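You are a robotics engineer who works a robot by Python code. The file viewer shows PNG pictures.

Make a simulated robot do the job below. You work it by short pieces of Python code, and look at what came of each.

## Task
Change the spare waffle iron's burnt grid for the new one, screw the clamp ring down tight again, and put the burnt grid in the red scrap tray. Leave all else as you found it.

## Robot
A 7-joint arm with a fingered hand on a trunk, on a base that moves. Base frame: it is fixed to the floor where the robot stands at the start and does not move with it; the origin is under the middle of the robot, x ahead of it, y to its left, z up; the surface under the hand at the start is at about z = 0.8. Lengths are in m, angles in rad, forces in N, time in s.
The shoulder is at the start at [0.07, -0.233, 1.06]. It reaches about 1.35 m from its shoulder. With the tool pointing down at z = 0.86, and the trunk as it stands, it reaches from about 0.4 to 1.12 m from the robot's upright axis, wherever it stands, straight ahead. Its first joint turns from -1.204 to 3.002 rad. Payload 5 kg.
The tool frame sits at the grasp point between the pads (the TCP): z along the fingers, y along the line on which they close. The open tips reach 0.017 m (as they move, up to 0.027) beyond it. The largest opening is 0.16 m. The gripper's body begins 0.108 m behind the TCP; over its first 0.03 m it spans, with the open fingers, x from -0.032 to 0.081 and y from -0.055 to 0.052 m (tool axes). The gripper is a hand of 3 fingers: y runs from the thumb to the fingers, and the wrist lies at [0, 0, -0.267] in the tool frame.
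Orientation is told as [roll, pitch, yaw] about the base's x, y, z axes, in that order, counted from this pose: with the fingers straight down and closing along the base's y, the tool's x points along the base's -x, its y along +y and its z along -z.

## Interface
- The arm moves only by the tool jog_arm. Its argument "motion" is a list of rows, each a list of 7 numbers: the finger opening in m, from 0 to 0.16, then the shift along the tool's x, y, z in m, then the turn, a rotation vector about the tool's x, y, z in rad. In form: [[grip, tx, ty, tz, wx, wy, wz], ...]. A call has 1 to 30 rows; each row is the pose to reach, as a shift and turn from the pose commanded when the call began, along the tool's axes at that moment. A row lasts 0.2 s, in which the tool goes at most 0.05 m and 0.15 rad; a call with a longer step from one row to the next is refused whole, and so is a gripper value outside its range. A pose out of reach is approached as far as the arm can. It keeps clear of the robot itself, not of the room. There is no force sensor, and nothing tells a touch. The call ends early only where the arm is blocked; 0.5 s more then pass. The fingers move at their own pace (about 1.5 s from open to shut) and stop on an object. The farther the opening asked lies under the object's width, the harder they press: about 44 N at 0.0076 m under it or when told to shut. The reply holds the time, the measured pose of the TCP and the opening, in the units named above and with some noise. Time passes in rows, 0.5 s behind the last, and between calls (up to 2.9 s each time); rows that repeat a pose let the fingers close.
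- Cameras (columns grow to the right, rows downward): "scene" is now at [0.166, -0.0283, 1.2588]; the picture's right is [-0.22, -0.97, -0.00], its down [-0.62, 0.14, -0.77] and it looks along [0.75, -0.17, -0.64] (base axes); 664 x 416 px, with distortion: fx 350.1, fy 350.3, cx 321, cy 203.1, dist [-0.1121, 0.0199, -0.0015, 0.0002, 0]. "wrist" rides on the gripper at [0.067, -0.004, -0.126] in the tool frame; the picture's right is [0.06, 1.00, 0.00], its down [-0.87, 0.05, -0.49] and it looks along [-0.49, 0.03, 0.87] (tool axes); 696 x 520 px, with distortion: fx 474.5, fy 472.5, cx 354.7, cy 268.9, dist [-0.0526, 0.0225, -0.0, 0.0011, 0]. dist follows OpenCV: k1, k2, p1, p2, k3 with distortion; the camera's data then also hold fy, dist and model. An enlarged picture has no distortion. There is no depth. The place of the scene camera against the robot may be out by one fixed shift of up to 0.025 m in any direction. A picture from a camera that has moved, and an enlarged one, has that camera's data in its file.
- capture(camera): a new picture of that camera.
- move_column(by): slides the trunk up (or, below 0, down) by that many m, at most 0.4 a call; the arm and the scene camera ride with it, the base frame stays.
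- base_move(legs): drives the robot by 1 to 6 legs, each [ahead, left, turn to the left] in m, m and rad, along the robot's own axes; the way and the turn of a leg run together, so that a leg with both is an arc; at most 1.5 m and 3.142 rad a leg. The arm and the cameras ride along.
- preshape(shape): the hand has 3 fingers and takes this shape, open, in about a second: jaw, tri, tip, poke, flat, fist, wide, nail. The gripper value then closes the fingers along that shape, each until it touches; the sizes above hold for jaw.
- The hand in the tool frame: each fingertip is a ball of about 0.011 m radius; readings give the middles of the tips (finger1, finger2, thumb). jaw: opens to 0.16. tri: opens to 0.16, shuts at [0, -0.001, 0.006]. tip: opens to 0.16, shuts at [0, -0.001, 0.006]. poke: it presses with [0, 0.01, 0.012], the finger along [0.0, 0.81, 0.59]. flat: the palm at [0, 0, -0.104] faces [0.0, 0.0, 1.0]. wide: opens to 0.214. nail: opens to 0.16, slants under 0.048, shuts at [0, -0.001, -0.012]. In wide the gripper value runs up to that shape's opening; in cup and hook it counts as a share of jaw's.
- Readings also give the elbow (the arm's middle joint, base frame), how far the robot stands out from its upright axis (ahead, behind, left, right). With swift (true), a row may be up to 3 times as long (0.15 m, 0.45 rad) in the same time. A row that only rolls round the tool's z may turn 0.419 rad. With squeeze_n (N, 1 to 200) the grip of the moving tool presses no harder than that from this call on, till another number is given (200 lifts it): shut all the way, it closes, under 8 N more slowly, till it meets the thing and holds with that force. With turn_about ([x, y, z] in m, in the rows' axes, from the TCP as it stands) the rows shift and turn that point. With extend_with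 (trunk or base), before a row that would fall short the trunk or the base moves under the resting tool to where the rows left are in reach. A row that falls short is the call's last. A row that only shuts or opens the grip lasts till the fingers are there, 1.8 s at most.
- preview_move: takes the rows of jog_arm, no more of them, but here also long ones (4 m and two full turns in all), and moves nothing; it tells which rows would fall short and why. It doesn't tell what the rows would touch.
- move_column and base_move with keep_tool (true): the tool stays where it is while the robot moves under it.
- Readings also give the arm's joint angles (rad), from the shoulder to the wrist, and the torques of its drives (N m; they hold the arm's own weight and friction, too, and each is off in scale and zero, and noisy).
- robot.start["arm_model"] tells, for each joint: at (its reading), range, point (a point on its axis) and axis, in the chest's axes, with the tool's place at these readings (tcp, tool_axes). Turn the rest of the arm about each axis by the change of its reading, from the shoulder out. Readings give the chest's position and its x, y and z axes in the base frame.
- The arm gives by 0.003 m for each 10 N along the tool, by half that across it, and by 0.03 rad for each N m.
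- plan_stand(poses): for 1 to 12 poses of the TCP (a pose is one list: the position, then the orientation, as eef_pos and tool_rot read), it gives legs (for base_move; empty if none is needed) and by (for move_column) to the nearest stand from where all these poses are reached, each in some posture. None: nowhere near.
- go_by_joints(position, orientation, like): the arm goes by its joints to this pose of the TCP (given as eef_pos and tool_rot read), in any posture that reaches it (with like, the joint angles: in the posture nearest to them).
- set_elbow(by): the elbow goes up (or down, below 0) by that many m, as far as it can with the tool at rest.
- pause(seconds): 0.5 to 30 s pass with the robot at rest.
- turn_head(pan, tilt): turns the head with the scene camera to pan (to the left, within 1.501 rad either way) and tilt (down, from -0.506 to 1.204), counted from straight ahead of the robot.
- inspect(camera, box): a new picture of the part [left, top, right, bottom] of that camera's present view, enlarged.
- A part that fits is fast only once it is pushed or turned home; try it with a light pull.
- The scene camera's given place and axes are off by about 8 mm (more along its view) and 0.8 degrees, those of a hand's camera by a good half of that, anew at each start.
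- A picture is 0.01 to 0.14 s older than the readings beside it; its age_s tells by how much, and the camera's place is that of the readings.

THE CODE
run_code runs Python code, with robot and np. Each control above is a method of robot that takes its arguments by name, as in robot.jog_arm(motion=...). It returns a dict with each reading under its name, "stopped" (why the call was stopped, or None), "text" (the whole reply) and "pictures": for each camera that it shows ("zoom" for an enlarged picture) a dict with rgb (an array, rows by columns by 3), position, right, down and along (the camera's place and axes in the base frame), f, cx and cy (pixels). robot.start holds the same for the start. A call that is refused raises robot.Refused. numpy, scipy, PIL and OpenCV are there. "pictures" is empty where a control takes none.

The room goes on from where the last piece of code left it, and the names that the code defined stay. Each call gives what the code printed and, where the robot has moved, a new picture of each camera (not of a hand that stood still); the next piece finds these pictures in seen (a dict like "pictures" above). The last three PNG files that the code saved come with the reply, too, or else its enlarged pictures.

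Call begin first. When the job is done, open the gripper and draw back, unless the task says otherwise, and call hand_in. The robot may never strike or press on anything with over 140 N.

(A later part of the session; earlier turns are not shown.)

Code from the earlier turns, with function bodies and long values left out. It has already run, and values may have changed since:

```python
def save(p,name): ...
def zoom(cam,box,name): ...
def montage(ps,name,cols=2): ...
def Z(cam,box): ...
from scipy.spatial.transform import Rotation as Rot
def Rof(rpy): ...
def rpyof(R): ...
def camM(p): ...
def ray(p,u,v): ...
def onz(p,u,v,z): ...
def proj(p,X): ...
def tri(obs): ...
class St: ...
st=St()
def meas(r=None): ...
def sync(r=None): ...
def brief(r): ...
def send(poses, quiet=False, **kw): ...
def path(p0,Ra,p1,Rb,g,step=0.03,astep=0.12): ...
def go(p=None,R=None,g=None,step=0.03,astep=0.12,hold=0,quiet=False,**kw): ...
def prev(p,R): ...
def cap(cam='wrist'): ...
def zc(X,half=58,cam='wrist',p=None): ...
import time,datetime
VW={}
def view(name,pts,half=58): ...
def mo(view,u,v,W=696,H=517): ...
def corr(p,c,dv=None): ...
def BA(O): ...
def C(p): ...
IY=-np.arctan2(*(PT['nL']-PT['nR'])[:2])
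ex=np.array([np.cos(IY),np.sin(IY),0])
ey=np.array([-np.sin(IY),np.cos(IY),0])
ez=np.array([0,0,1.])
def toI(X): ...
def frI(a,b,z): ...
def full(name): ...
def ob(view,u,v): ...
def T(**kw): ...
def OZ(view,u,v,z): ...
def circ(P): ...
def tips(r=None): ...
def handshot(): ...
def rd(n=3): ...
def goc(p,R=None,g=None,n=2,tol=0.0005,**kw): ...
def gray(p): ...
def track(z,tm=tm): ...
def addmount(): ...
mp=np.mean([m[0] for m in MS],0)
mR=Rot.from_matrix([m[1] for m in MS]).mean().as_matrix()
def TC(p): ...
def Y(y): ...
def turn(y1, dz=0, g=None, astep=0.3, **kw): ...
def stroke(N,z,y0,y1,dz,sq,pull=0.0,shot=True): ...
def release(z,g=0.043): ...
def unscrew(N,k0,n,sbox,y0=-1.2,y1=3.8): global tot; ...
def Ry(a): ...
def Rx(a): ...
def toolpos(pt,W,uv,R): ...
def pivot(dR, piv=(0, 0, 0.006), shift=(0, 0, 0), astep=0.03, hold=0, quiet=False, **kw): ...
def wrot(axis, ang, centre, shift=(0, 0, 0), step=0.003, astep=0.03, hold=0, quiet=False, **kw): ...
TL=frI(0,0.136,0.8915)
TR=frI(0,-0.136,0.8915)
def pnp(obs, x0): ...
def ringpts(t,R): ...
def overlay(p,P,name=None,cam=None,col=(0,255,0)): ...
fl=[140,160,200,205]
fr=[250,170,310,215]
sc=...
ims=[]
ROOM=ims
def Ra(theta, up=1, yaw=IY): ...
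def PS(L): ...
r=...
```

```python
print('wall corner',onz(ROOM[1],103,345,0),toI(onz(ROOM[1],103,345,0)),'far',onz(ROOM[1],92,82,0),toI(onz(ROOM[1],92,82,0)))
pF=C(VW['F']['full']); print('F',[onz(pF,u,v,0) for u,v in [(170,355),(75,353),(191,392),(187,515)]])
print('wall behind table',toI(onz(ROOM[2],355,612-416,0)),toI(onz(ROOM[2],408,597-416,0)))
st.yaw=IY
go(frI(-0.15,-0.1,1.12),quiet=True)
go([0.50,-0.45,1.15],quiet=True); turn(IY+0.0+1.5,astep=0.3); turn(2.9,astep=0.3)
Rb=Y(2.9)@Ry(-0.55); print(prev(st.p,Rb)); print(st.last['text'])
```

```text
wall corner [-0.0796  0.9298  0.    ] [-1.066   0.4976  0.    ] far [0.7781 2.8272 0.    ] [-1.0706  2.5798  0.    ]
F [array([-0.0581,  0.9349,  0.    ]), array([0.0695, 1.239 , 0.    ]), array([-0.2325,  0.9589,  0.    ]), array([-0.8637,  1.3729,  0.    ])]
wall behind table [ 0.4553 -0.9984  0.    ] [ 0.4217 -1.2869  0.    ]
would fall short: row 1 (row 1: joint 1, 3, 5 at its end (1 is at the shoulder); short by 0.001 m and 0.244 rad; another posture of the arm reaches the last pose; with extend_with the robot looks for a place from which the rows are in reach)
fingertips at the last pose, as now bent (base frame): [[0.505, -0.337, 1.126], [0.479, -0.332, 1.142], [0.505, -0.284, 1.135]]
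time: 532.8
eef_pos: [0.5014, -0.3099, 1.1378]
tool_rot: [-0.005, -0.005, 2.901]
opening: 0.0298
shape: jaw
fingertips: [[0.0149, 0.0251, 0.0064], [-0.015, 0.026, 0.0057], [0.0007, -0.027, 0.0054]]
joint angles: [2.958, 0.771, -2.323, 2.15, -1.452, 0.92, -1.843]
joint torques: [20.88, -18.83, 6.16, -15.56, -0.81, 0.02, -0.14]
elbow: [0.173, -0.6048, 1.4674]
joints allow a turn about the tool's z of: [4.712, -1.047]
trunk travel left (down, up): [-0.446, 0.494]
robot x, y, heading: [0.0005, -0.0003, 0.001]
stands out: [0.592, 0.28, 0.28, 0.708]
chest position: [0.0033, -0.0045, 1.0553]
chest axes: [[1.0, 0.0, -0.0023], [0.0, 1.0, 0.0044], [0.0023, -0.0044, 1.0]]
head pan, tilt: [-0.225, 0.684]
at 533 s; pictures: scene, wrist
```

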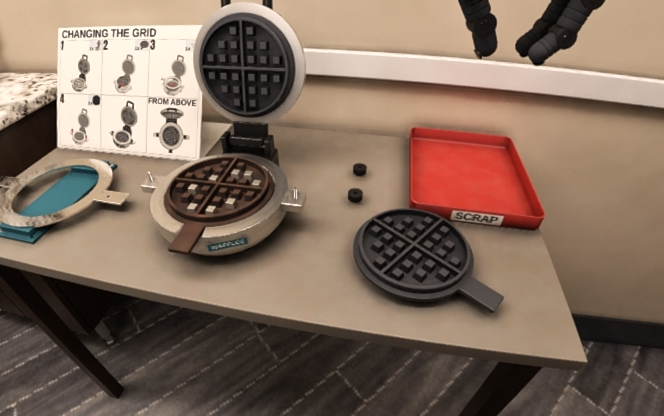

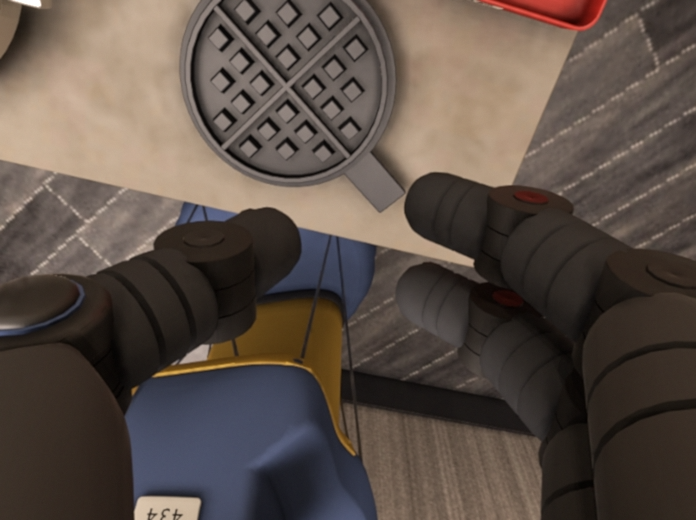

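```python
pw=C(seen['wrist']); print('back wall',toI(onz(pw,345,372,0)),toI(onz(pw,500,398,0)))
_send=send
def send(poses,quiet=False,**kw):
    r=None
    for i in range(0,len(poses),30):
        r=_send(poses[i:i+30],quiet=True,**kw)
        m,Rm=meas(r); e=np.linalg.norm(m-st.p); ea=np.linalg.norm(Rot.from_matrix(Rm.T@st.R).as_rotvec())
        if r['stopped'] or e>0.012 or ea>0.06 or 'short' in r['text']:
            print('SHORT',round(e,4),round(ea,3),r['text'][:400]); sync(r); raise RuntimeError('move fell short')
    if not quiet: brief(r)
    return r
sync(); st.yaw=2.901
go([0.55,-0.15,1.08],quiet=True); turn(IY+np.pi/2,astep=0.3)
go(frI(-0.17,-0.05,1.02),Y(IY+np.pi/2))
def prevs(L):
    rows=[[float(st.g)]+list(map(float,st.R.T@(np.array(p)-st.p)))+list(map(float,Rot.from_matrix(st.R.T@R).as_rotvec())) for p,R in L]
    return robot.preview_move(motion=rows)['text']
for th in (0.6,0.45,0.3):
    L=[(frI(-0.17,0,0.95),Ra(th,-1)),(frI(-0.17,0,0.893),Ra(th,-1)),(frI(-0.138,0,0.87),Ra(th,-1)),(frI(-0.11,0,0.97),Ra(th,-1)),(frI(-0.055,0,1.04),Ra(th,-1)),(frI(-0.07,0,1.1),Ra(th,-1)),(frI(0.0,-0.45,1.08),Ra(th,-1)),(frI(0.04,-0.45,0.845),Ra(th,-1))]
    print(th,prevs(L)); print(PS(L)['text'])
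    print('new',PS([(frI(-0.24,-0.33,0.85),Ra(th,-1)),(frI(-0.2,-0.33,0.825),Ra(th,-1)),(frI(-0.12,-0.33,1.08),Ra(th,-1))]+L[1:5])['text'])
```

```text
back wall [-1.0641 -0.6242  0.    ] [-1.0484 -1.2029  0.    ]
t 538.2 pos [0.5117 0.058  1.0209] rot [-0.005  0.008  1.143] open 0.0298 stop None err [ 2.2 -2.4  0.9] q [ 2.471  0.298 -1.829  2.129 -1.107  0.733  0.745]
0.6 would fall short: row 1, 2, 3, 4, 7, 8 (row 1: the arm would meet the robot's body; short by 0.013 m and 0.14 rad; the last pose is in reach with the trunk moved by 0.25 m; with extend_with the robot looks for a place from which the rows are in reach)
fingertips at the last pose, as now bent (base frame): [[0.521, -0.403, 0.823], [0.533, -0.375, 0.822], [0.553, -0.401, 0.866]]
legs: [[-0.075, 0.0, 0.0]]
by: -0.3
new legs: [[-0.15, 0.0, 0.0], [0.0, 0.0, -0.262]]
by: 0.4
0.45 would fall short: row 1, 2, 3, 4, 5, 7, 8 (row 1: the arm would meet the robot's body; short by 0.021 m and 0.262 rad; the last pose is in reach with the trunk moved by 0.25 m; with extend_with the robot looks for a place from which the rows are in reach)
fingertips at the last pose, as now bent (base frame): [[0.525, -0.404, 0.822], [0.537, -0.377, 0.821], [0.551, -0.399, 0.869]]
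legs: [[-0.15, 0.225, 0.0]]
by: 0.0
new legs: [[-0.15, 0.225, 0.0]]
by: 0.4
0.3 would fall short: row 1, 2, 3, 4, 5, 6, 7, 8 (row 1: the arm would meet the robot's body; short by 0.027 m and 0.401 rad; the last pose is in reach with the trunk moved by 0.25 m; with extend_with the robot looks for a place from which the rows are in reach)
fingertips at the last pose, as now bent (base frame): [[0.528, -0.406, 0.821], [0.54, -0.378, 0.82], [0.547, -0.398, 0.871]]
legs: [[-0.15, 0.0, 0.0]]
by: -0.3
new legs: [[-0.15, 0.225, 0.0]]
by: 0.4
at 538 s; pictures: scene, wrist
```

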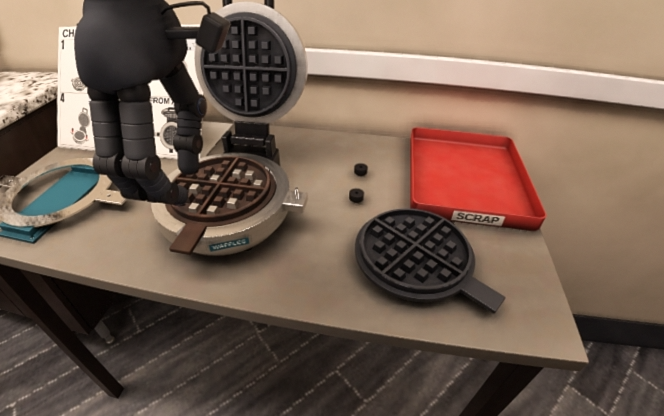

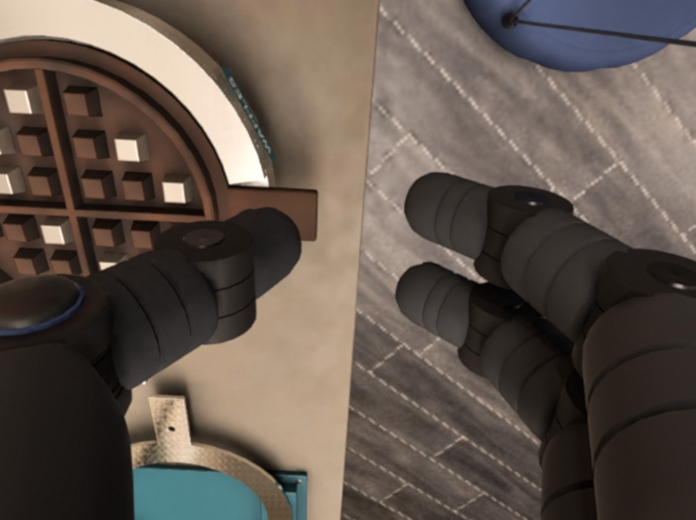

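```python
AM=robot.start['arm_model']; q0=np.array(AM['at']); QR=np.array(AM['range']); AP=np.array(AM['point']); AX=np.array(AM['axis']); AX/=np.linalg.norm(AX,axis=1)[:,None]
T0=np.array(AM['tcp']); TR0=np.array(AM['tool_axes']).T; TR0=Rot.from_matrix(TR0).as_matrix()
def rod(a,t):
    K=np.array([[0,-a[2],a[1]],[a[2],0,-a[0]],[-a[1],a[0],0]]); return np.eye(3)+np.sin(t)*K+(1-np.cos(t))*K@K
def FK(q):
    R=np.eye(3);t=np.zeros(3);P=[];A=[]
    for i in range(7):
        P.append(R@AP[i]+t);A.append(R@AX[i]); Q=rod(AX[i],q[i]-q0[i]); t=t+R@(AP[i]-Q@AP[i]); R=R@Q
    return R@T0+t,R@TR0,np.array(P),np.array(A)
def IK(p,R,q,it=60):
    q=q.copy(); mid=QR.mean(1); hw=(QR[:,1]-QR[:,0])/2
    for k in range(it):
        t,Rt,P,A=FK(q); e=np.r_[p-t,0.3*Rot.from_matrix(R@Rt.T).as_rotvec()]
        J=np.r_[np.cross(A,t-P).T,0.3*A.T]; Ji=J.T@np.linalg.inv(J@J.T+1e-4*np.eye(6))
        n=-0.25*((q-mid)/hw)**5*(k<it-10)
        dq=Ji@e+(np.eye(7)-Ji@J)@n; q=np.clip(q+dq*min(1,0.3/(np.abs(dq).max()+1e-9)),QR[:,0],QR[:,1])
    t,Rt,P,A=FK(q); return q,np.linalg.norm(p-t)+0.3*np.linalg.norm(Rot.from_matrix(R@Rt.T).as_rotvec()),P
qn=np.array(st.last['joint angles']); print(FK(qn)[0]+st.last['chest position'],st.last['eef_pos'],FK(qn)[2][3]+st.last['chest position'],st.last['elbow'])
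def evalstand(bx,by,hd,dz,L,qs=None,verbose=False):
    B=frI(bx,by,1.058+dz); Q=Rot.from_euler('z',IY+hd).as_matrix(); q=qn.copy() if qs is None else qs; worst=9; clr=9
    for p,R in L:
        q,e,P=IK(Q.T@(p-B),Q.T@R,q,40)
        if e>0.004: return -1,0,q
        m=np.minimum(q-QR[:,0],QR[:,1]-q).min(); worst=min(worst,m)
        seg=[P[3]+(P[4]-P[3])*s for s in np.linspace(0,1,5)]+[P[5]]
        c=min(np.hypot(s[0],s[1]) for s in seg); clr=min(clr,c)
        el=toI(B+Q@P[3])
        if verbose: print(q.round(2),'elbow',el,'c',round(c,2))
        if el[0]<-0.93 or (el[2]<0.95 and el[0]>-0.3): return -1,0,q
    return worst,clr,q
def Lold(th): return [(frI(-0.17,0,0.95),Ra(th,-1)),(frI(-0.17,0,0.893),Ra(th,-1)),(frI(-0.138,0,0.87),Ra(th,-1)),(frI(-0.055,0,1.07),Ra(th,-1))]
res=[]
t0=time.time()
for by in (-0.75,-0.55,-0.35,-0.1,0.2):
  for hd in (-0.3,0.1,0.45,0.9,1.3):
    for dz in (-0.2,0,0.2,0.4):
        w,c,q=evalstand(-0.73,by,hd,dz,Lold(0.55)[2:])
        if w>0: res.append((round(w,2),round(c,2),by,hd,dz,q.round(2)))
res.sort(key=lambda x:-x[0])
for x in res[:25]: print(x)
print(time.time()-t0)
```

```text
[0.5065 0.0604 1.023 ] [0.5117, 0.058, 1.0209] [ 0.415  -0.3623  1.4805] [0.4161, -0.3642, 1.4793]
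(np.float64(0.22), np.float64(0.3), -0.1, -0.3, -0.2, array([ 2.64,  0.03, -1.64,  1.9 , -1.24, -0.03,  0.13]))
(np.float64(0.1), np.float64(0.3), -0.1, 0.1, -0.2, array([ 2.74,  0.26, -1.88,  2.06, -1.34,  0.02,  0.26]))
(np.float64(0.09), np.float64(0.32), -0.35, 0.1, -0.2, array([ 2.7 , -0.18, -1.87,  1.61, -1.33,  0.12,  0.27]))
(np.float64(0.08), np.float64(0.36), -0.35, 0.45, -0.2, array([ 2.75,  0.02, -2.11,  1.79, -1.39,  0.15,  0.37]))
(np.float64(0.08), np.float64(0.42), -0.35, 0.45, 0, array([ 2.57, -0.06, -2.17,  2.  , -1.35, -0.04,  0.71]))
(np.float64(0.04), np.float64(0.33), -0.1, 0.1, 0, array([ 2.59,  0.12, -2.02,  2.29, -1.3 , -0.24,  0.62]))
(np.float64(0.03), np.float64(0.48), -0.55, 0.9, 0, array([ 2.48,  0.03, -2.43,  1.79, -1.43,  0.04,  0.69]))
(np.float64(0.02), np.float64(0.46), -0.35, 0.9, 0, array([ 2.68,  0.24, -2.46,  2.25, -1.44, -0.02,  0.87]))
(np.float64(0.01), np.float64(0.36), -0.55, 0.45, -0.2, array([ 2.59, -0.3 , -2.12,  1.27, -1.42,  0.21,  0.21]))
(np.float64(0.01), np.float64(0.43), -0.35, -0.3, 0.4, array([ 0.91, -0.33, -1.56,  1.64, -0.51, -1.73, -1.26]))
2.6569526195526123
at 538 s; pictures: none, as the robot has not moved
```

```python
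rng=np.random.default_rng(0)
seeds=[qn,np.array([0.6,0.2,-0.3,1.4,0,-0.8,-1.2]),np.array([1.0,0.8,-1.0,1.8,-0.3,-0.8,-0.8]),np.array([0.3,0.3,0.5,1.3,0.3,-0.5,-2.0]),np.array([1.2,1.2,-1.3,2.0,-0.6,-0.3,0.0])]
def search(L,bys,hds,dzs,top=14,bx=-0.73):
    res=[]
    for by in bys:
      for hd in hds:
        for dz in dzs:
          for s in seeds:
            w,c,q=evalstand(bx,by,hd,dz,L,qs=s.copy())
            if w>0 and c>0.27: res.append((round(float(w),2),round(float(c),2),by,hd,dz,q.round(2)))
    res.sort(key=lambda x:-x[0]); seen_=set(); k=0
    for x in res:
        if x[2:5] in seen_: continue
        seen_.add(x[2:5]); print(x); k+=1
        if k>=top: break
    return res
t0=time.time()
res=search(Lold(0.55)[2:],(-0.8,-0.6,-0.35,-0.1,0.15,0.4),(-1.2,-0.7,-0.3,0.1,0.45,0.9,1.4),(-0.3,-0.1,0.15,0.4),top=25)
print(time.time()-t0)
```

```text
(0.48, 0.52, 0.4, -1.2, 0.4, array([ 1.11,  0.08, -1.52,  1.78, -0.49, -0.65, -1.73]))
(0.48, 0.53, 0.4, -0.7, 0.4, array([ 0.91,  0.58, -1.23,  2.04, -0.51, -0.84, -1.72]))
(0.45, 0.53, 0.4, -1.2, -0.1, array([ 2.01,  0.05, -1.4 ,  1.76, -0.83, -0.14, -0.89]))
(0.44, 0.54, 0.4, -1.2, 0.15, array([ 1.58,  0.04, -1.45,  1.88, -0.78, -0.5 , -1.16]))
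(0.43, 0.49, 0.4, -1.2, -0.3, array([ 2.26,  0.03, -1.34,  1.5 , -0.89,  0.16, -0.88]))
(0.42, 0.35, 0.15, -0.7, 0.4, array([ 0.9 ,  0.24, -1.43,  2.09, -0.34, -1.26, -1.75]))
(0.34, 0.51, 0.4, -0.7, -0.3, array([ 2.31,  0.48, -1.47,  1.74, -1.07,  0.07, -0.75]))
(0.32, 0.38, -0.1, -0.3, 0.4, array([ 0.89,  0.12, -1.44,  2.06, -0.54, -1.69, -1.34]))
(0.28, 0.34, 0.15, -0.7, -0.3, array([ 2.48,  0.19, -1.44,  1.79, -1.11,  0.02, -0.37]))
(0.28, 0.54, 0.4, -0.7, 0.15, array([ 1.53,  0.57, -1.37,  2.14, -0.97, -0.65, -0.95]))
(0.28, 0.54, 0.4, -0.3, 0.4, array([ 0.96,  1.07, -1.38,  2.23, -0.25, -0.89, -1.59]))
(0.26, 0.33, 0.15, -1.2, -0.3, array([ 2.47, -0.14, -1.24,  1.61, -0.93,  0.08, -0.52]))
(0.24, 0.36, 0.15, -1.2, 0.4, array([ 0.91, -0.16, -1.59,  1.9 , -0.44, -1.07, -1.79]))
(0.24, 0.34, 0.15, -0.3, 0.4, array([ 0.89,  0.62, -1.45,  2.27,  0.07, -1.39, -1.9 ]))
(0.23, 0.39, 0.15, -0.7, 0.15, array([ 2.  ,  0.05, -1.74,  2.19, -1.06, -0.75, -0.15]))
(0.21, 0.28, -0.1, -0.3, -0.3, array([ 2.7 ,  0.05, -1.61,  1.74, -1.26,  0.09, -0.02]))
(0.2, 0.55, -0.8, 0.9, 0.4, array([ 1.09,  0.1 , -1.23,  1.13,  0.04, -1.81, -1.5 ]))
(0.2, 0.54, 0.4, -0.7, -0.1, array([ 2.07,  0.55, -1.49,  2.01, -1.  , -0.23, -0.7 ]))
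(0.19, 0.29, -0.1, -0.7, 0.4, array([ 0.97, -0.18, -1.74,  1.92,  0.07, -1.52, -1.85]))
(0.18, 0.38, -0.1, 0.1, 0.4, array([ 0.86,  0.47, -1.37,  2.23, -0.31, -1.83, -1.39]))
(0.18, 0.37, 0.15, -1.2, -0.1, array([ 2.29, -0.19, -1.37,  1.88, -0.87, -0.24, -0.43]))
(0.15, 0.5, 0.4, -0.3, -0.3, array([ 2.49,  0.85, -1.62,  1.91, -1.27,  0.04, -0.67]))
(0.14, 0.52, -0.6, 0.45, 0.4, array([ 1.04, -0.06, -1.41,  1.42, -0.01, -1.87, -1.48]))
(0.14, 0.32, -0.1, -0.3, -0.1, array([ 2.57, -0.02, -1.7 ,  2.02, -1.22, -0.16,  0.28]))
(0.14, 0.36, 0.15, -0.7, -0.1, array([ 2.32,  0.16, -1.55,  2.06, -1.07, -0.29, -0.2 ]))
22.37905216217041
at 538 s; pictures: none, as the robot has not moved
```

```python
th=0.72
Ltray=[(frI(0.2,-0.48,1.08),Ra(th,-1,IY+np.pi/2)),(frI(0.2,-0.59,0.842),Ra(th,-1,IY+np.pi/2))]
Lnew=[(frI(-0.06,-0.58,0.824),Ra(th,-1,IY+np.pi/2)),(frI(-0.06,-0.48,1.08),Ra(th,-1,IY+np.pi/2))]
Lo=[(frI(-0.125,0,0.87),Ra(th,-1)),(frI(-0.16,0,0.90),Ra(th,-1)),(frI(-0.04,0,1.10),Ra(th,-1))]
out=[]
for by in (-0.45,-0.316,-0.2,-0.1,0.0):
  for hd in (-0.4,-0.15,0.1,0.427):
    for dz in (-0.3,-0.15,0,0.15):
        a=[evalstand(-0.73,by,hd,dz,L) for L in (Lo,Ltray,Lnew)]
        if a[0][0]>0: out.append((by,hd,dz,[(round(float(x[0]),2),round(float(x[1]),2)) for x in a]))
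out.sort(key=lambda o:-o[3][0][0])
for o in out[:30]: print(o)
print(prevs(Ltray)); print(prevs(Lnew[::-1]))
```

```text
(-0.1, -0.4, -0.15, [(0.25, 0.3), (0.15, 0.64), (0.41, 0.67)])
(0.0, -0.4, -0.3, [(0.24, 0.29), (-1.0, 0.0), (0.02, 0.65)])
(-0.1, -0.4, -0.3, [(0.23, 0.27), (-1.0, 0.0), (0.28, 0.62)])
(-0.2, -0.15, -0.15, [(0.22, 0.31), (0.23, 0.66), (0.39, 0.72)])
(-0.1, -0.15, -0.15, [(0.22, 0.31), (0.07, 0.67), (0.3, 0.72)])
(-0.2, -0.4, -0.3, [(0.19, 0.26), (-1.0, 0.0), (0.52, 0.61)])
(0.0, -0.4, -0.15, [(0.19, 0.31), (-1.0, 0.0), (0.1, 0.66)])
(-0.2, 0.1, 0, [(0.18, 0.37), (0.37, 0.74), (0.23, 0.77)])
(-0.316, 0.1, -0.15, [(0.17, 0.34), (0.44, 0.69), (0.32, 0.71)])
(-0.2, -0.15, -0.3, [(0.17, 0.28), (0.12, 0.63), (0.33, 0.65)])
(-0.1, -0.15, -0.3, [(0.17, 0.28), (-1.0, 0.0), (0.12, 0.64)])
(-0.2, 0.1, -0.15, [(0.16, 0.33), (0.15, 0.69), (0.14, 0.75)])
(-0.1, -0.15, 0, [(0.16, 0.34), (0.13, 0.7), (0.34, 0.77)])
(0.0, -0.15, -0.3, [(0.16, 0.29), (-1.0, 0.0), (-1.0, 0.0)])
(-0.316, 0.427, 0, [(0.15, 0.42), (0.18, 0.79), (0.2, 0.73)])
(0.0, -0.4, 0, [(0.13, 0.33), (-1.0, 0.0), (0.19, 0.71)])
(-0.316, 0.1, -0.3, [(0.12, 0.29), (0.19, 0.63), (0.24, 0.68)])
(-0.1, 0.1, -0.15, [(0.12, 0.31), (-1.0, 0.0), (-1.0, 0.0)])
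(-0.316, -0.15, -0.3, [(0.11, 0.26), (0.33, 0.6), (0.46, 0.66)])
(-0.2, 0.1, -0.3, [(0.11, 0.29), (-1.0, 0.0), (0.0, 0.69)])
(-0.45, 0.427, -0.15, [(0.1, 0.37), (0.25, 0.75), (0.2, 0.67)])
(-0.45, 0.427, 0, [(0.1, 0.43), (0.35, 0.79), (0.29, 0.68)])
(-0.316, 0.427, -0.15, [(0.1, 0.37), (0.08, 0.75), (-1.0, 0.0)])
(-0.316, 0.427, 0.15, [(0.1, 0.46), (0.35, 0.8), (0.31, 0.73)])
(-0.2, 0.427, 0.15, [(0.1, 0.38), (0.16, 0.8), (0.42, 0.75)])
(-0.1, 0.1, -0.3, [(0.1, 0.29), (-1.0, 0.0), (-1.0, 0.0)])
(-0.1, 0.1, 0.15, [(0.09, 0.35), (0.18, 0.77), (0.2, 0.8)])
(0.0, -0.15, -0.15, [(0.09, 0.3), (0.14, 0.7), (-1.0, 0.0)])
(-0.2, -0.4, -0.15, [(0.08, 0.3), (0.25, 0.62), (0.58, 0.68)])
(-0.1, -0.4, 0, [(0.08, 0.34), (0.2, 0.66), (0.45, 0.73)])
every row is in reach
fingertips at the last pose, as now bent (base frame): [[0.632, -0.604, 0.822], [0.605, -0.592, 0.821], [0.632, -0.567, 0.862]]
would fall short: row 1, 2 (row 1: joint 1, 4 at its end (1 is at the shoulder); short by 0.262 m and 1.012 rad; another posture of the arm reaches the last pose; with extend_with the robot looks for a place from which the rows are in reach)
fingertips at the last pose, as now bent (base frame): [[0.4, -0.487, 0.803], [0.372, -0.475, 0.802], [0.4, -0.45, 0.843]]
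at 538 s; pictures: scene, wrist
```

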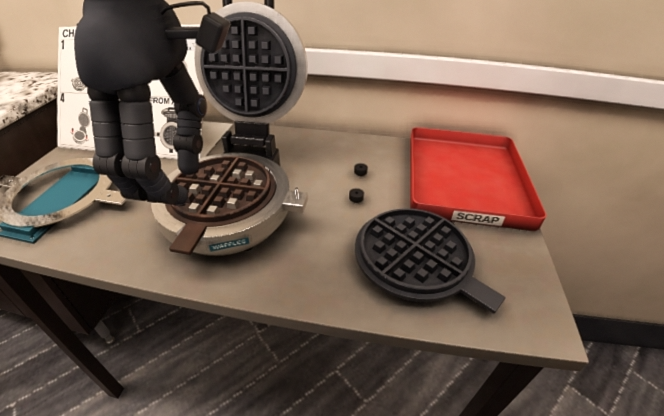

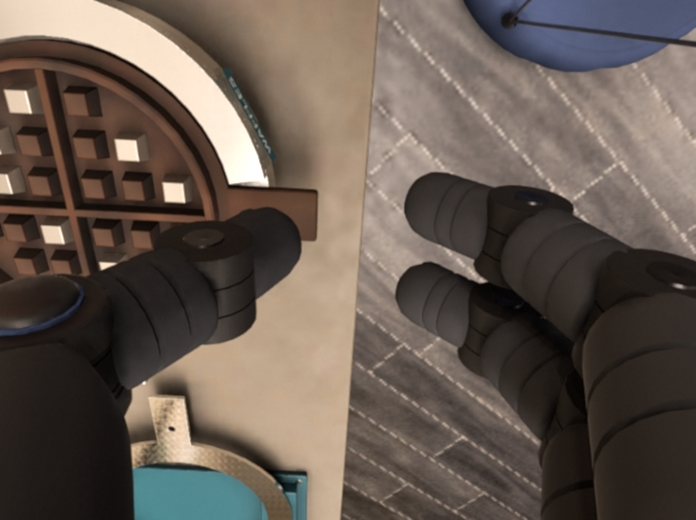

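```python
r=robot.base_move(legs=[[-0.087,0.09,0],[0,0,-0.207]]); st.last=r; print(r['text']); sync()
print(toI([*r['robot x, y, heading'][:2],0]))
robot.turn_head(pan=0.0,tilt=0.6)
go(frI(-0.1,-0.02,1.0),Y(IY+np.pi/2)); st.yaw=IY+np.pi/2
zs=view('O',[TR,TL,frI(0,0,0.883),frI(-0.135,0,0.8715)],58); montage(zs,'a.png')
for z,X in zip(zs,[TR,TL,frI(0,0,0.883),frI(-0.147,0.016,0.8715)]): print(proj(C(z),X))
```

```text
time: 540.3
eef_pos: [0.4242, 0.0387, 1.02]
tool_rot: [-0.001, 0.002, 0.932]
opening: 0.0298
shape: jaw
fingertips: [[0.0149, 0.0251, 0.0064], [-0.015, 0.026, 0.0057], [0.0007, -0.027, 0.0054]]
joint angles: [2.47, 0.3, -1.829, 2.129, -1.105, 0.73, 0.747]
joint torques: [34.33, 4.22, 7.18, -14.72, -0.8, -0.04, -0.12]
elbow: [0.2441, -0.3546, 1.4773]
trunk travel left (down, up): [-0.446, 0.494]
robot x, y, heading: [-0.0879, 0.0847, -0.214]
stands out: [0.59, 0.28, 0.28, 0.452]
chest position: [-0.0862, 0.0868, 1.0547]
chest axes: [[0.9774, -0.2113, -0.0034], [0.2113, 0.9774, 0.0021], [0.0029, -0.0028, 1.0]]
head pan, tilt: [-0.225, 0.684]
[-0.7239 -0.2752  0.    ]
t 543.1 pos [0.5846 0.058  0.9983] rot [0.005 0.006 1.146] open 0.0298 stop None err [-1.  -0.8 -1.7] q [ 2.395  0.133 -2.007  1.772 -1.103  0.738  0.272]
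[[ 297.1881 -917.6773]]
[[330.8372 272.4936]]
[[329.263  266.8682]]
[[435.977  431.7777]]
at 544 s; pictures: scene, wrist, a.png
```

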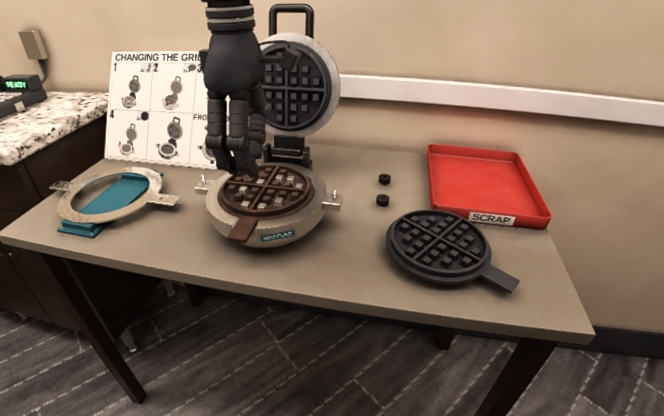

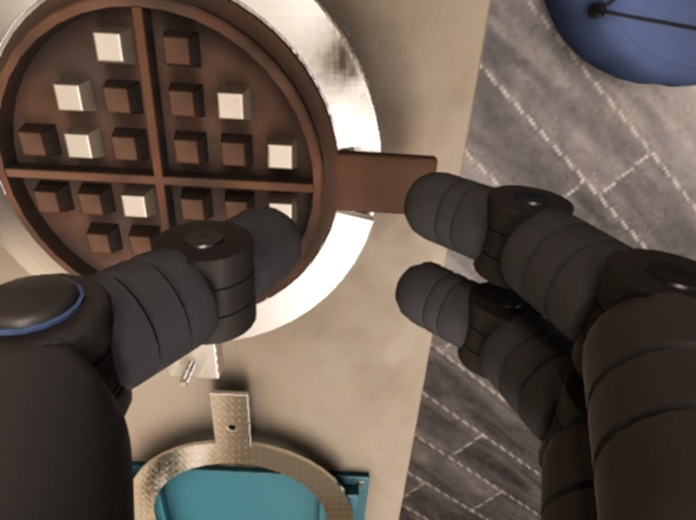

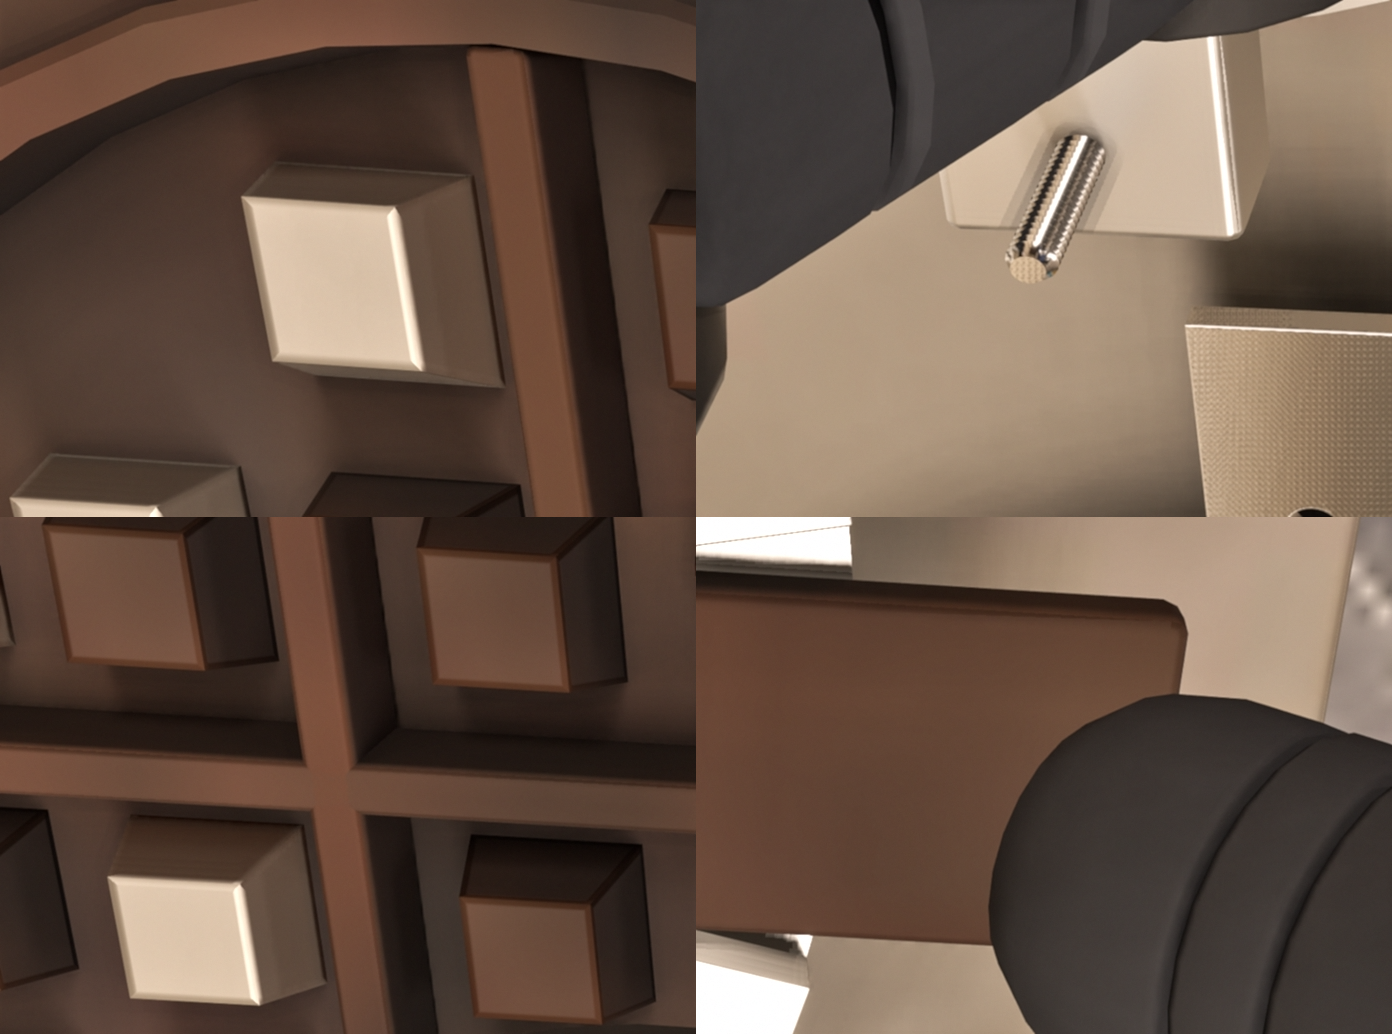

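```python
print([toI(OZ('O',u,v,0.8715)) for u,v in [(900,604),(1150,620),(720,929),(980,943),(1183,660)]], toI(OZ('O',331,788,0.8828)))
th=0.70; Rp=Ra(th,-1)
def tcp_of(M,R): return np.array(M)-R@np.array([0,0,0.005])
L=[(frI(-0.17,0,0.97),Rp),(tcp_of(frI(-0.185,0,0.8675),Rp),Rp),(tcp_of(frI(-0.126,0,0.8675),Rp),Rp),(frI(-0.10,0,0.98),Rp),(frI(-0.04,0,1.06),Rp)]
pv=prevs(L); print(pv)
if 'every row' in pv:
    go(frI(-0.17,0,0.97),Rp,astep=0.08)
    r=go(tcp_of(frI(-0.185,0,0.8675),Rp),step=0.015,hold=2); print(toI(r['eef_pos']),toI(st.p),r['elbow'])
    a=zc(frI(-0.15,0,0.8675),120); montage([overlay(a,[frI(-0.147,y,z) for y in(-.016,.016) for z in (.8715,.8635)],cam=C(a)),zc(frI(-0.15,0,0.8675),50,cam='scene')],'a.png')
```

```text
[array([-0.1212, -0.0163,  0.8715]), array([-0.1442, -0.0162,  0.8715]), array([-0.1069,  0.0164,  0.8715]), array([-0.1322,  0.0163,  0.8715]), array([-0.1477, -0.0127,  0.8715])] [0.     0.0005 0.8828]
every row is in reach
fingertips at the last pose, as now bent (base frame): [[0.632, 0.042, 1.037], [0.644, 0.07, 1.036], [0.668, 0.043, 1.077]]
t 546.6 pos [0.5291 0.1053 0.9698] rot [-0.873  0.002  1.143] open 0.0298 stop None err [-1.1 -0.7 -0.2] q [ 2.611 -0.209 -1.944  2.203 -1.251  0.026  0.929]
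t 548.5 pos [0.5127 0.112  0.8691] rot [-0.873  0.004  1.143] open 0.0298 stop None err [-0.3 -1.8 -1.6] q [ 2.358 -0.295 -1.925  2.231 -1.447 -0.124  1.094]
[-0.1884 -0.0017  0.8691] [-0.1888  0.      0.8707] [0.3465, -0.0402, 1.419]
at 549 s; pictures: scene, wrist, a.png
```

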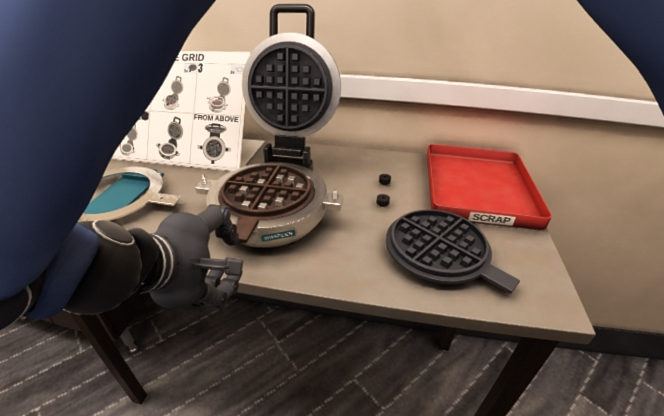

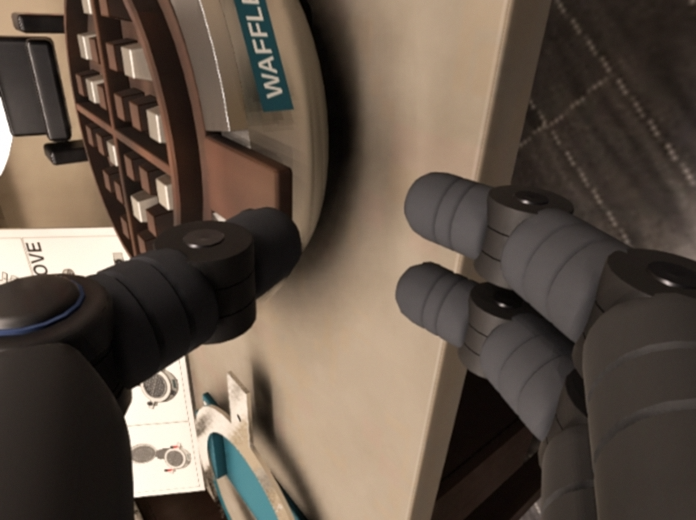

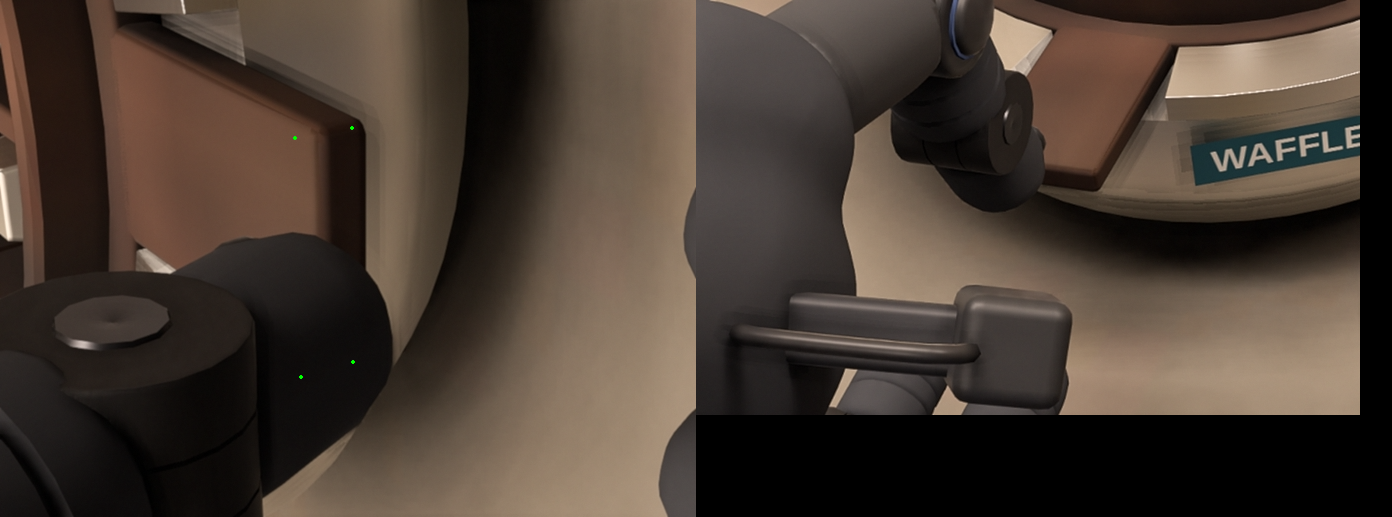

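```python
X,res=tri([ob('O',1187,620),(C(a),322,132)]); print(toI(X),res)
X,res=tri([ob('O',1168,600),(C(a),366,122)]); print(toI(X),res)
ZT=0.8655
r=go(tcp_of(frI(-0.16,0.0012,ZT+0.001),Rp),step=0.008,hold=1)
ims=[zc(frI(-0.14,0,ZT),120)]
r=go(tcp_of(frI(-0.127,0.0012,ZT+0.001),Rp),step=0.006,hold=2); print(toI(r['eef_pos']),toI(st.p),r['joint torques'])
ims.append(zc(frI(-0.13,0,ZT),120))
TP=[frI(-0.147,y,z) for y in(-.016,.016) for z in (.8685,.8625)]
montage([overlay(a,TP,cam=C(a)) for a in ims]+[zc(frI(-0.14,0,0.8675),50,cam='scene')],'a.png')
```

```text
[-0.148  -0.0161  0.8685] [0.0005 0.0005]
[-0.1473 -0.0161  0.8618] [0.0005 0.0005]
t 549.8 pos [0.5357 0.1018 0.8682] rot [-0.871  0.003  1.144] open 0.0298 stop None err [-0.6 -2.7 -1.5] q [ 2.36  -0.272 -1.97   2.204 -1.407 -0.148  1.042]
t 551.5 pos [0.5657 0.0898 0.8687] rot [-0.871  0.001  1.144] open 0.0298 stop None err [-0.6 -1.  -1. ] q [ 2.395 -0.264 -2.049  2.171 -1.311 -0.166  0.983]
[-0.131  -0.      0.8687] [-0.1308  0.0012  0.8697] [34.47, 17.71, 4.71, -6.49, -3.68, -0.56, -0.2]
at 551 s; pictures: scene, wrist, a.png
```

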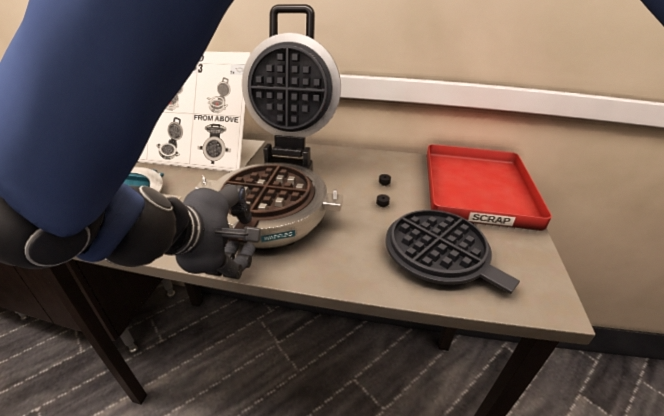

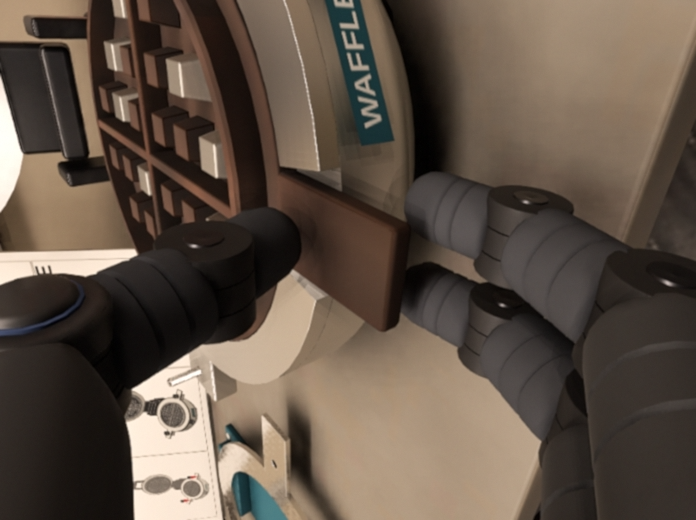

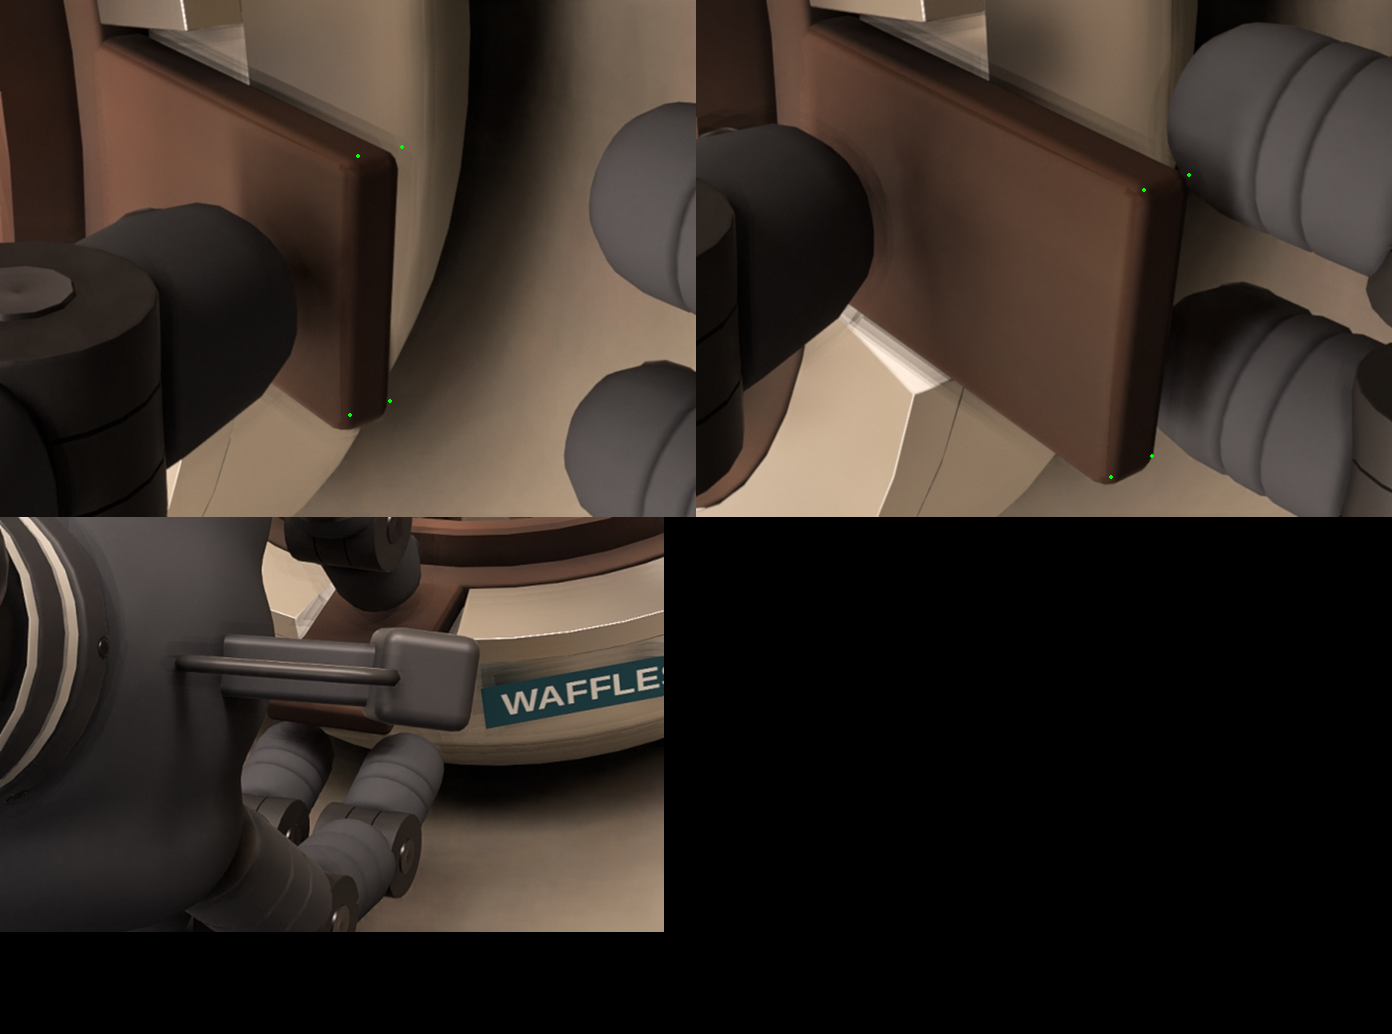

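```python
def camtool(p):
    R=camM(p)@mR.T; return np.array(p['position'])-R@mp,R
t,R=camtool(ims[1]); print('cam-implied TCP',toI(t))
yerr=0.0006-toI(t)[1]; print(yerr)
r=go(st.p+0.003*ex+yerr*ey,step=0.002,hold=2)
r=go(g=0.0,squeeze_n=8); r=go(hold=3); print(tips().ravel(),r['joint torques'])
tbx=[200,120,520,400]
ims=[Z('wrist',tbx)]; sc=[Z('scene',[190,150,340,280])]
PV=frI(0.0935,0,0.8635)
def arc(dpsi,step=0.004,hold=1,quiet=False,dth=0.0):
    M0=st.p+st.R@np.array([0,0,0.005]); v=M0-PV; n=int(max(1,np.ceil(np.linalg.norm(v)*abs(dpsi)/step))); P=[]
    for k in range(1,n+1):
        Q=Rot.from_rotvec(ey*dpsi*k/n).as_matrix(); R=Rot.from_rotvec(ey*dth*k/n).as_matrix()@st.R
        P.append((tcp_of(PV+Q@v,R),R,st.g))
    return send(P+[P[-1]]*hold,quiet=quiet)
r=arc(0.08); print(tips().ravel(),r['joint torques']); ims.append(Z('wrist',tbx)); sc.append(Z('scene',[190,150,340,280]))
montage(ims+sc,'a.png')
```

```text
cam-implied TCP [-0.1295 -0.0006  0.8681]
0.0011821655593738463
t 552.3 pos [0.5692 0.0886 0.8681] rot [-0.871  0.003  1.144] open 0.0298 stop None err [-0.4 -2.1 -1.6] q [ 2.391 -0.262 -2.053  2.166 -1.309 -0.169  0.976]
t 553.6 pos [0.5694 0.0885 0.868 ] rot [-0.87   0.003  1.143] open 0.0114 stop None err [-0.2 -2.2 -1.7] q [ 2.391 -0.262 -2.054  2.166 -1.309 -0.169  0.976]
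t 554.6 pos [0.5695 0.0884 0.8681] rot [-0.874  0.004  1.145] open 0.0108 stop None err [-0.1 -2.3 -1.6] q [ 2.391 -0.265 -2.054  2.166 -1.311 -0.171  0.979]
[ 0.0144  0.0144  0.0063 -0.015   0.0141  0.006  -0.0006 -0.0179  0.005 ] [33.59, 15.64, 3.49, -7.69, -3.16, -0.46, -0.11]
t 555.9 pos [0.5707 0.0904 0.885 ] rot [-0.874  0.005  1.145] open 0.0098 stop None err [ 0.3  0.1 -2.1] q [ 2.44  -0.26  -2.056  2.164 -1.272 -0.14   0.958]
[ 0.0144  0.0144  0.0063 -0.015   0.0141  0.006   0.0002 -0.0177  0.0042] [34.86, 19.84, 3.6, -10.47, -3.86, -1.33, -0.18]
at 556 s; pictures: scene, wrist, a.png
```

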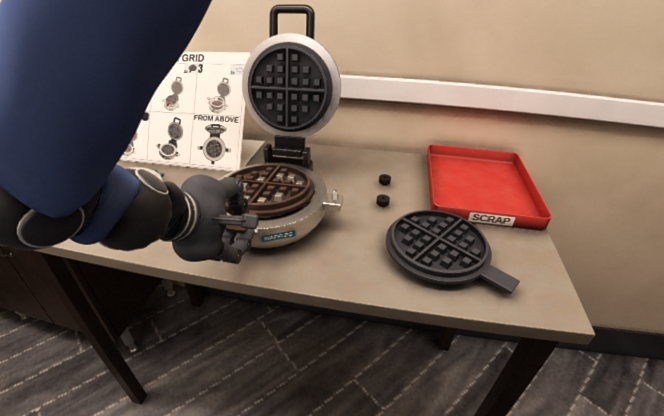

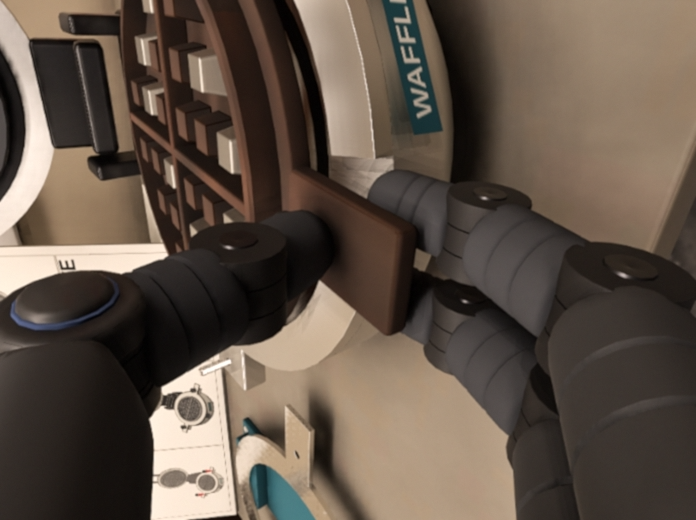

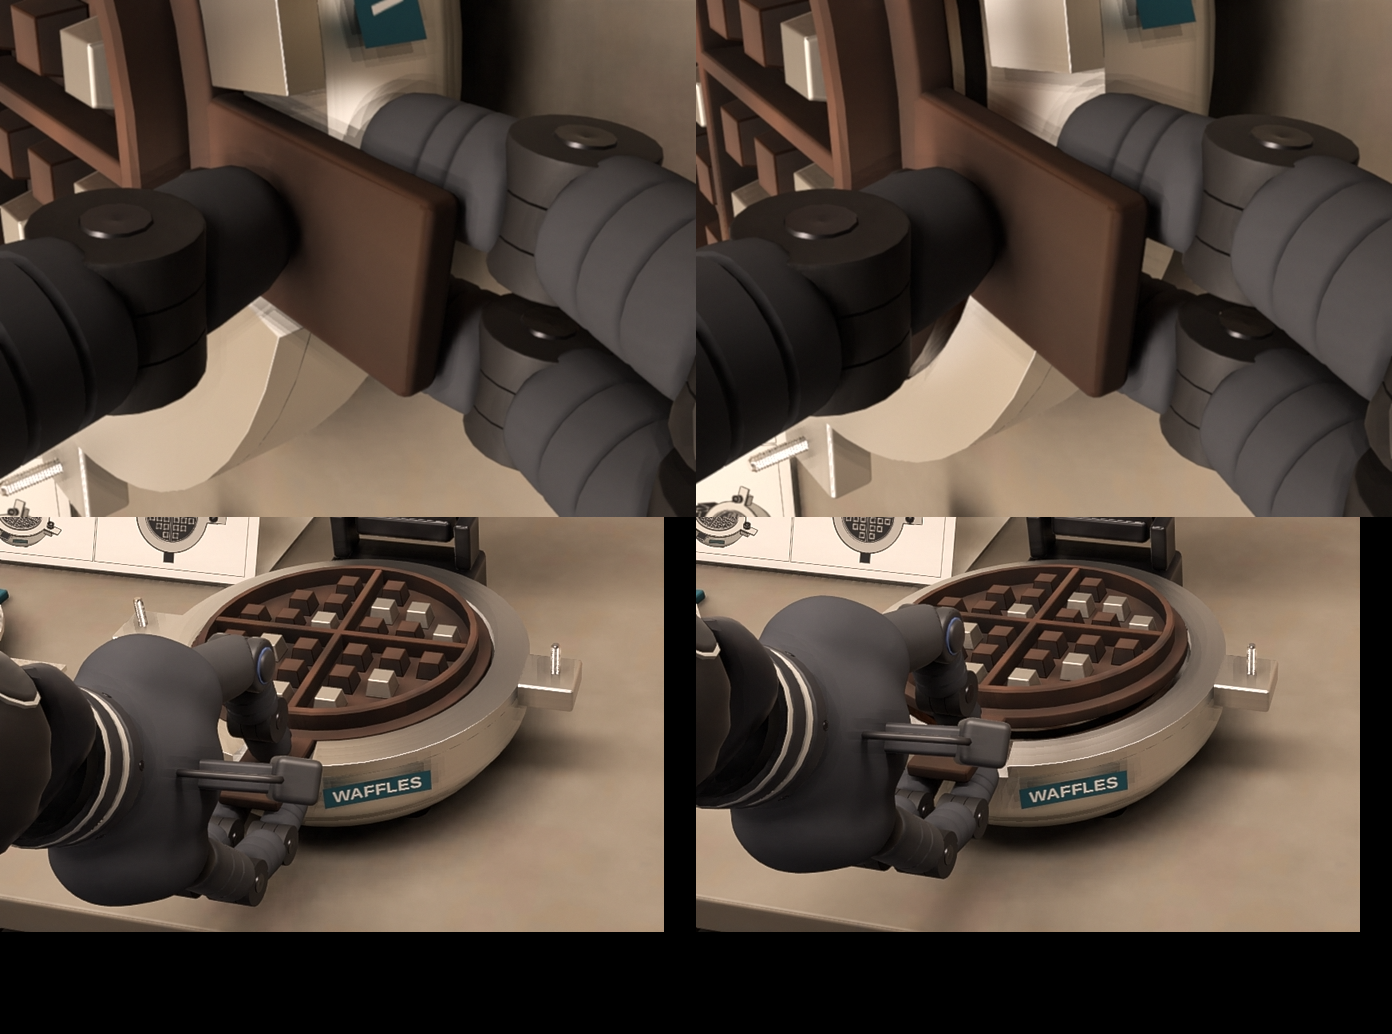

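```python
ims=[];sc=[]; gbx=[170,90,370,270]
LOG=[]
for d,sq in [(0.15,10),(0.17,12),(0.17,14)]:
    go(g=0.0,squeeze_n=sq,quiet=True)
    r=arc(d); print(tips().ravel(),r['joint torques']); ims.append(Z('wrist',tbx)); sc.append(Z('scene',gbx)); LOG.append((toI(st.p),toI(r['eef_pos'])))
montage(ims,'a.png'); montage(sc,'b.png')
```

```text
t 558.4 pos [0.5745 0.0873 0.9178] rot [-0.87   0.005  1.145] open 0.0088 stop None err [-0.9 -0.7 -1.4] q [ 2.471 -0.215 -2.028  2.157 -1.279 -0.105  0.902]
[ 0.0146  0.0118  0.0066 -0.0151  0.0125  0.0052  0.0009 -0.0166  0.0039] [34.75, 19.16, 2.17, -12.09, -4.48, -1.4, -0.38]
t 561.1 pos [0.5847 0.0804 0.9534] rot [-0.87   0.001  1.143] open 0.0088 stop None err [-1.5 -2.7 -0.8] q [ 2.508 -0.168 -2.012  2.135 -1.271 -0.066  0.831]
[ 0.0147  0.011   0.0053 -0.0149  0.0121  0.0049 -0.0007 -0.0147  0.0036] [35.49, 18.08, 1.81, -14.02, -4.83, -1.58, -0.17]
t 564.0 pos [0.6004 0.0754 0.9878] rot [-0.87   0.001  1.143] open 0.0074 stop None err [-1.9 -0.4  1.2] q [ 2.532 -0.122 -2.011  2.101 -1.264 -0.038  0.75 ]
[ 0.0149  0.0102  0.0047 -0.0139  0.0105  0.005  -0.0007 -0.0147  0.0036] [34.75, 17.74, 2.85, -14.56, -3.92, -1.52, -0.26]
at 564 s; pictures: scene, wrist, a.png, b.png
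```

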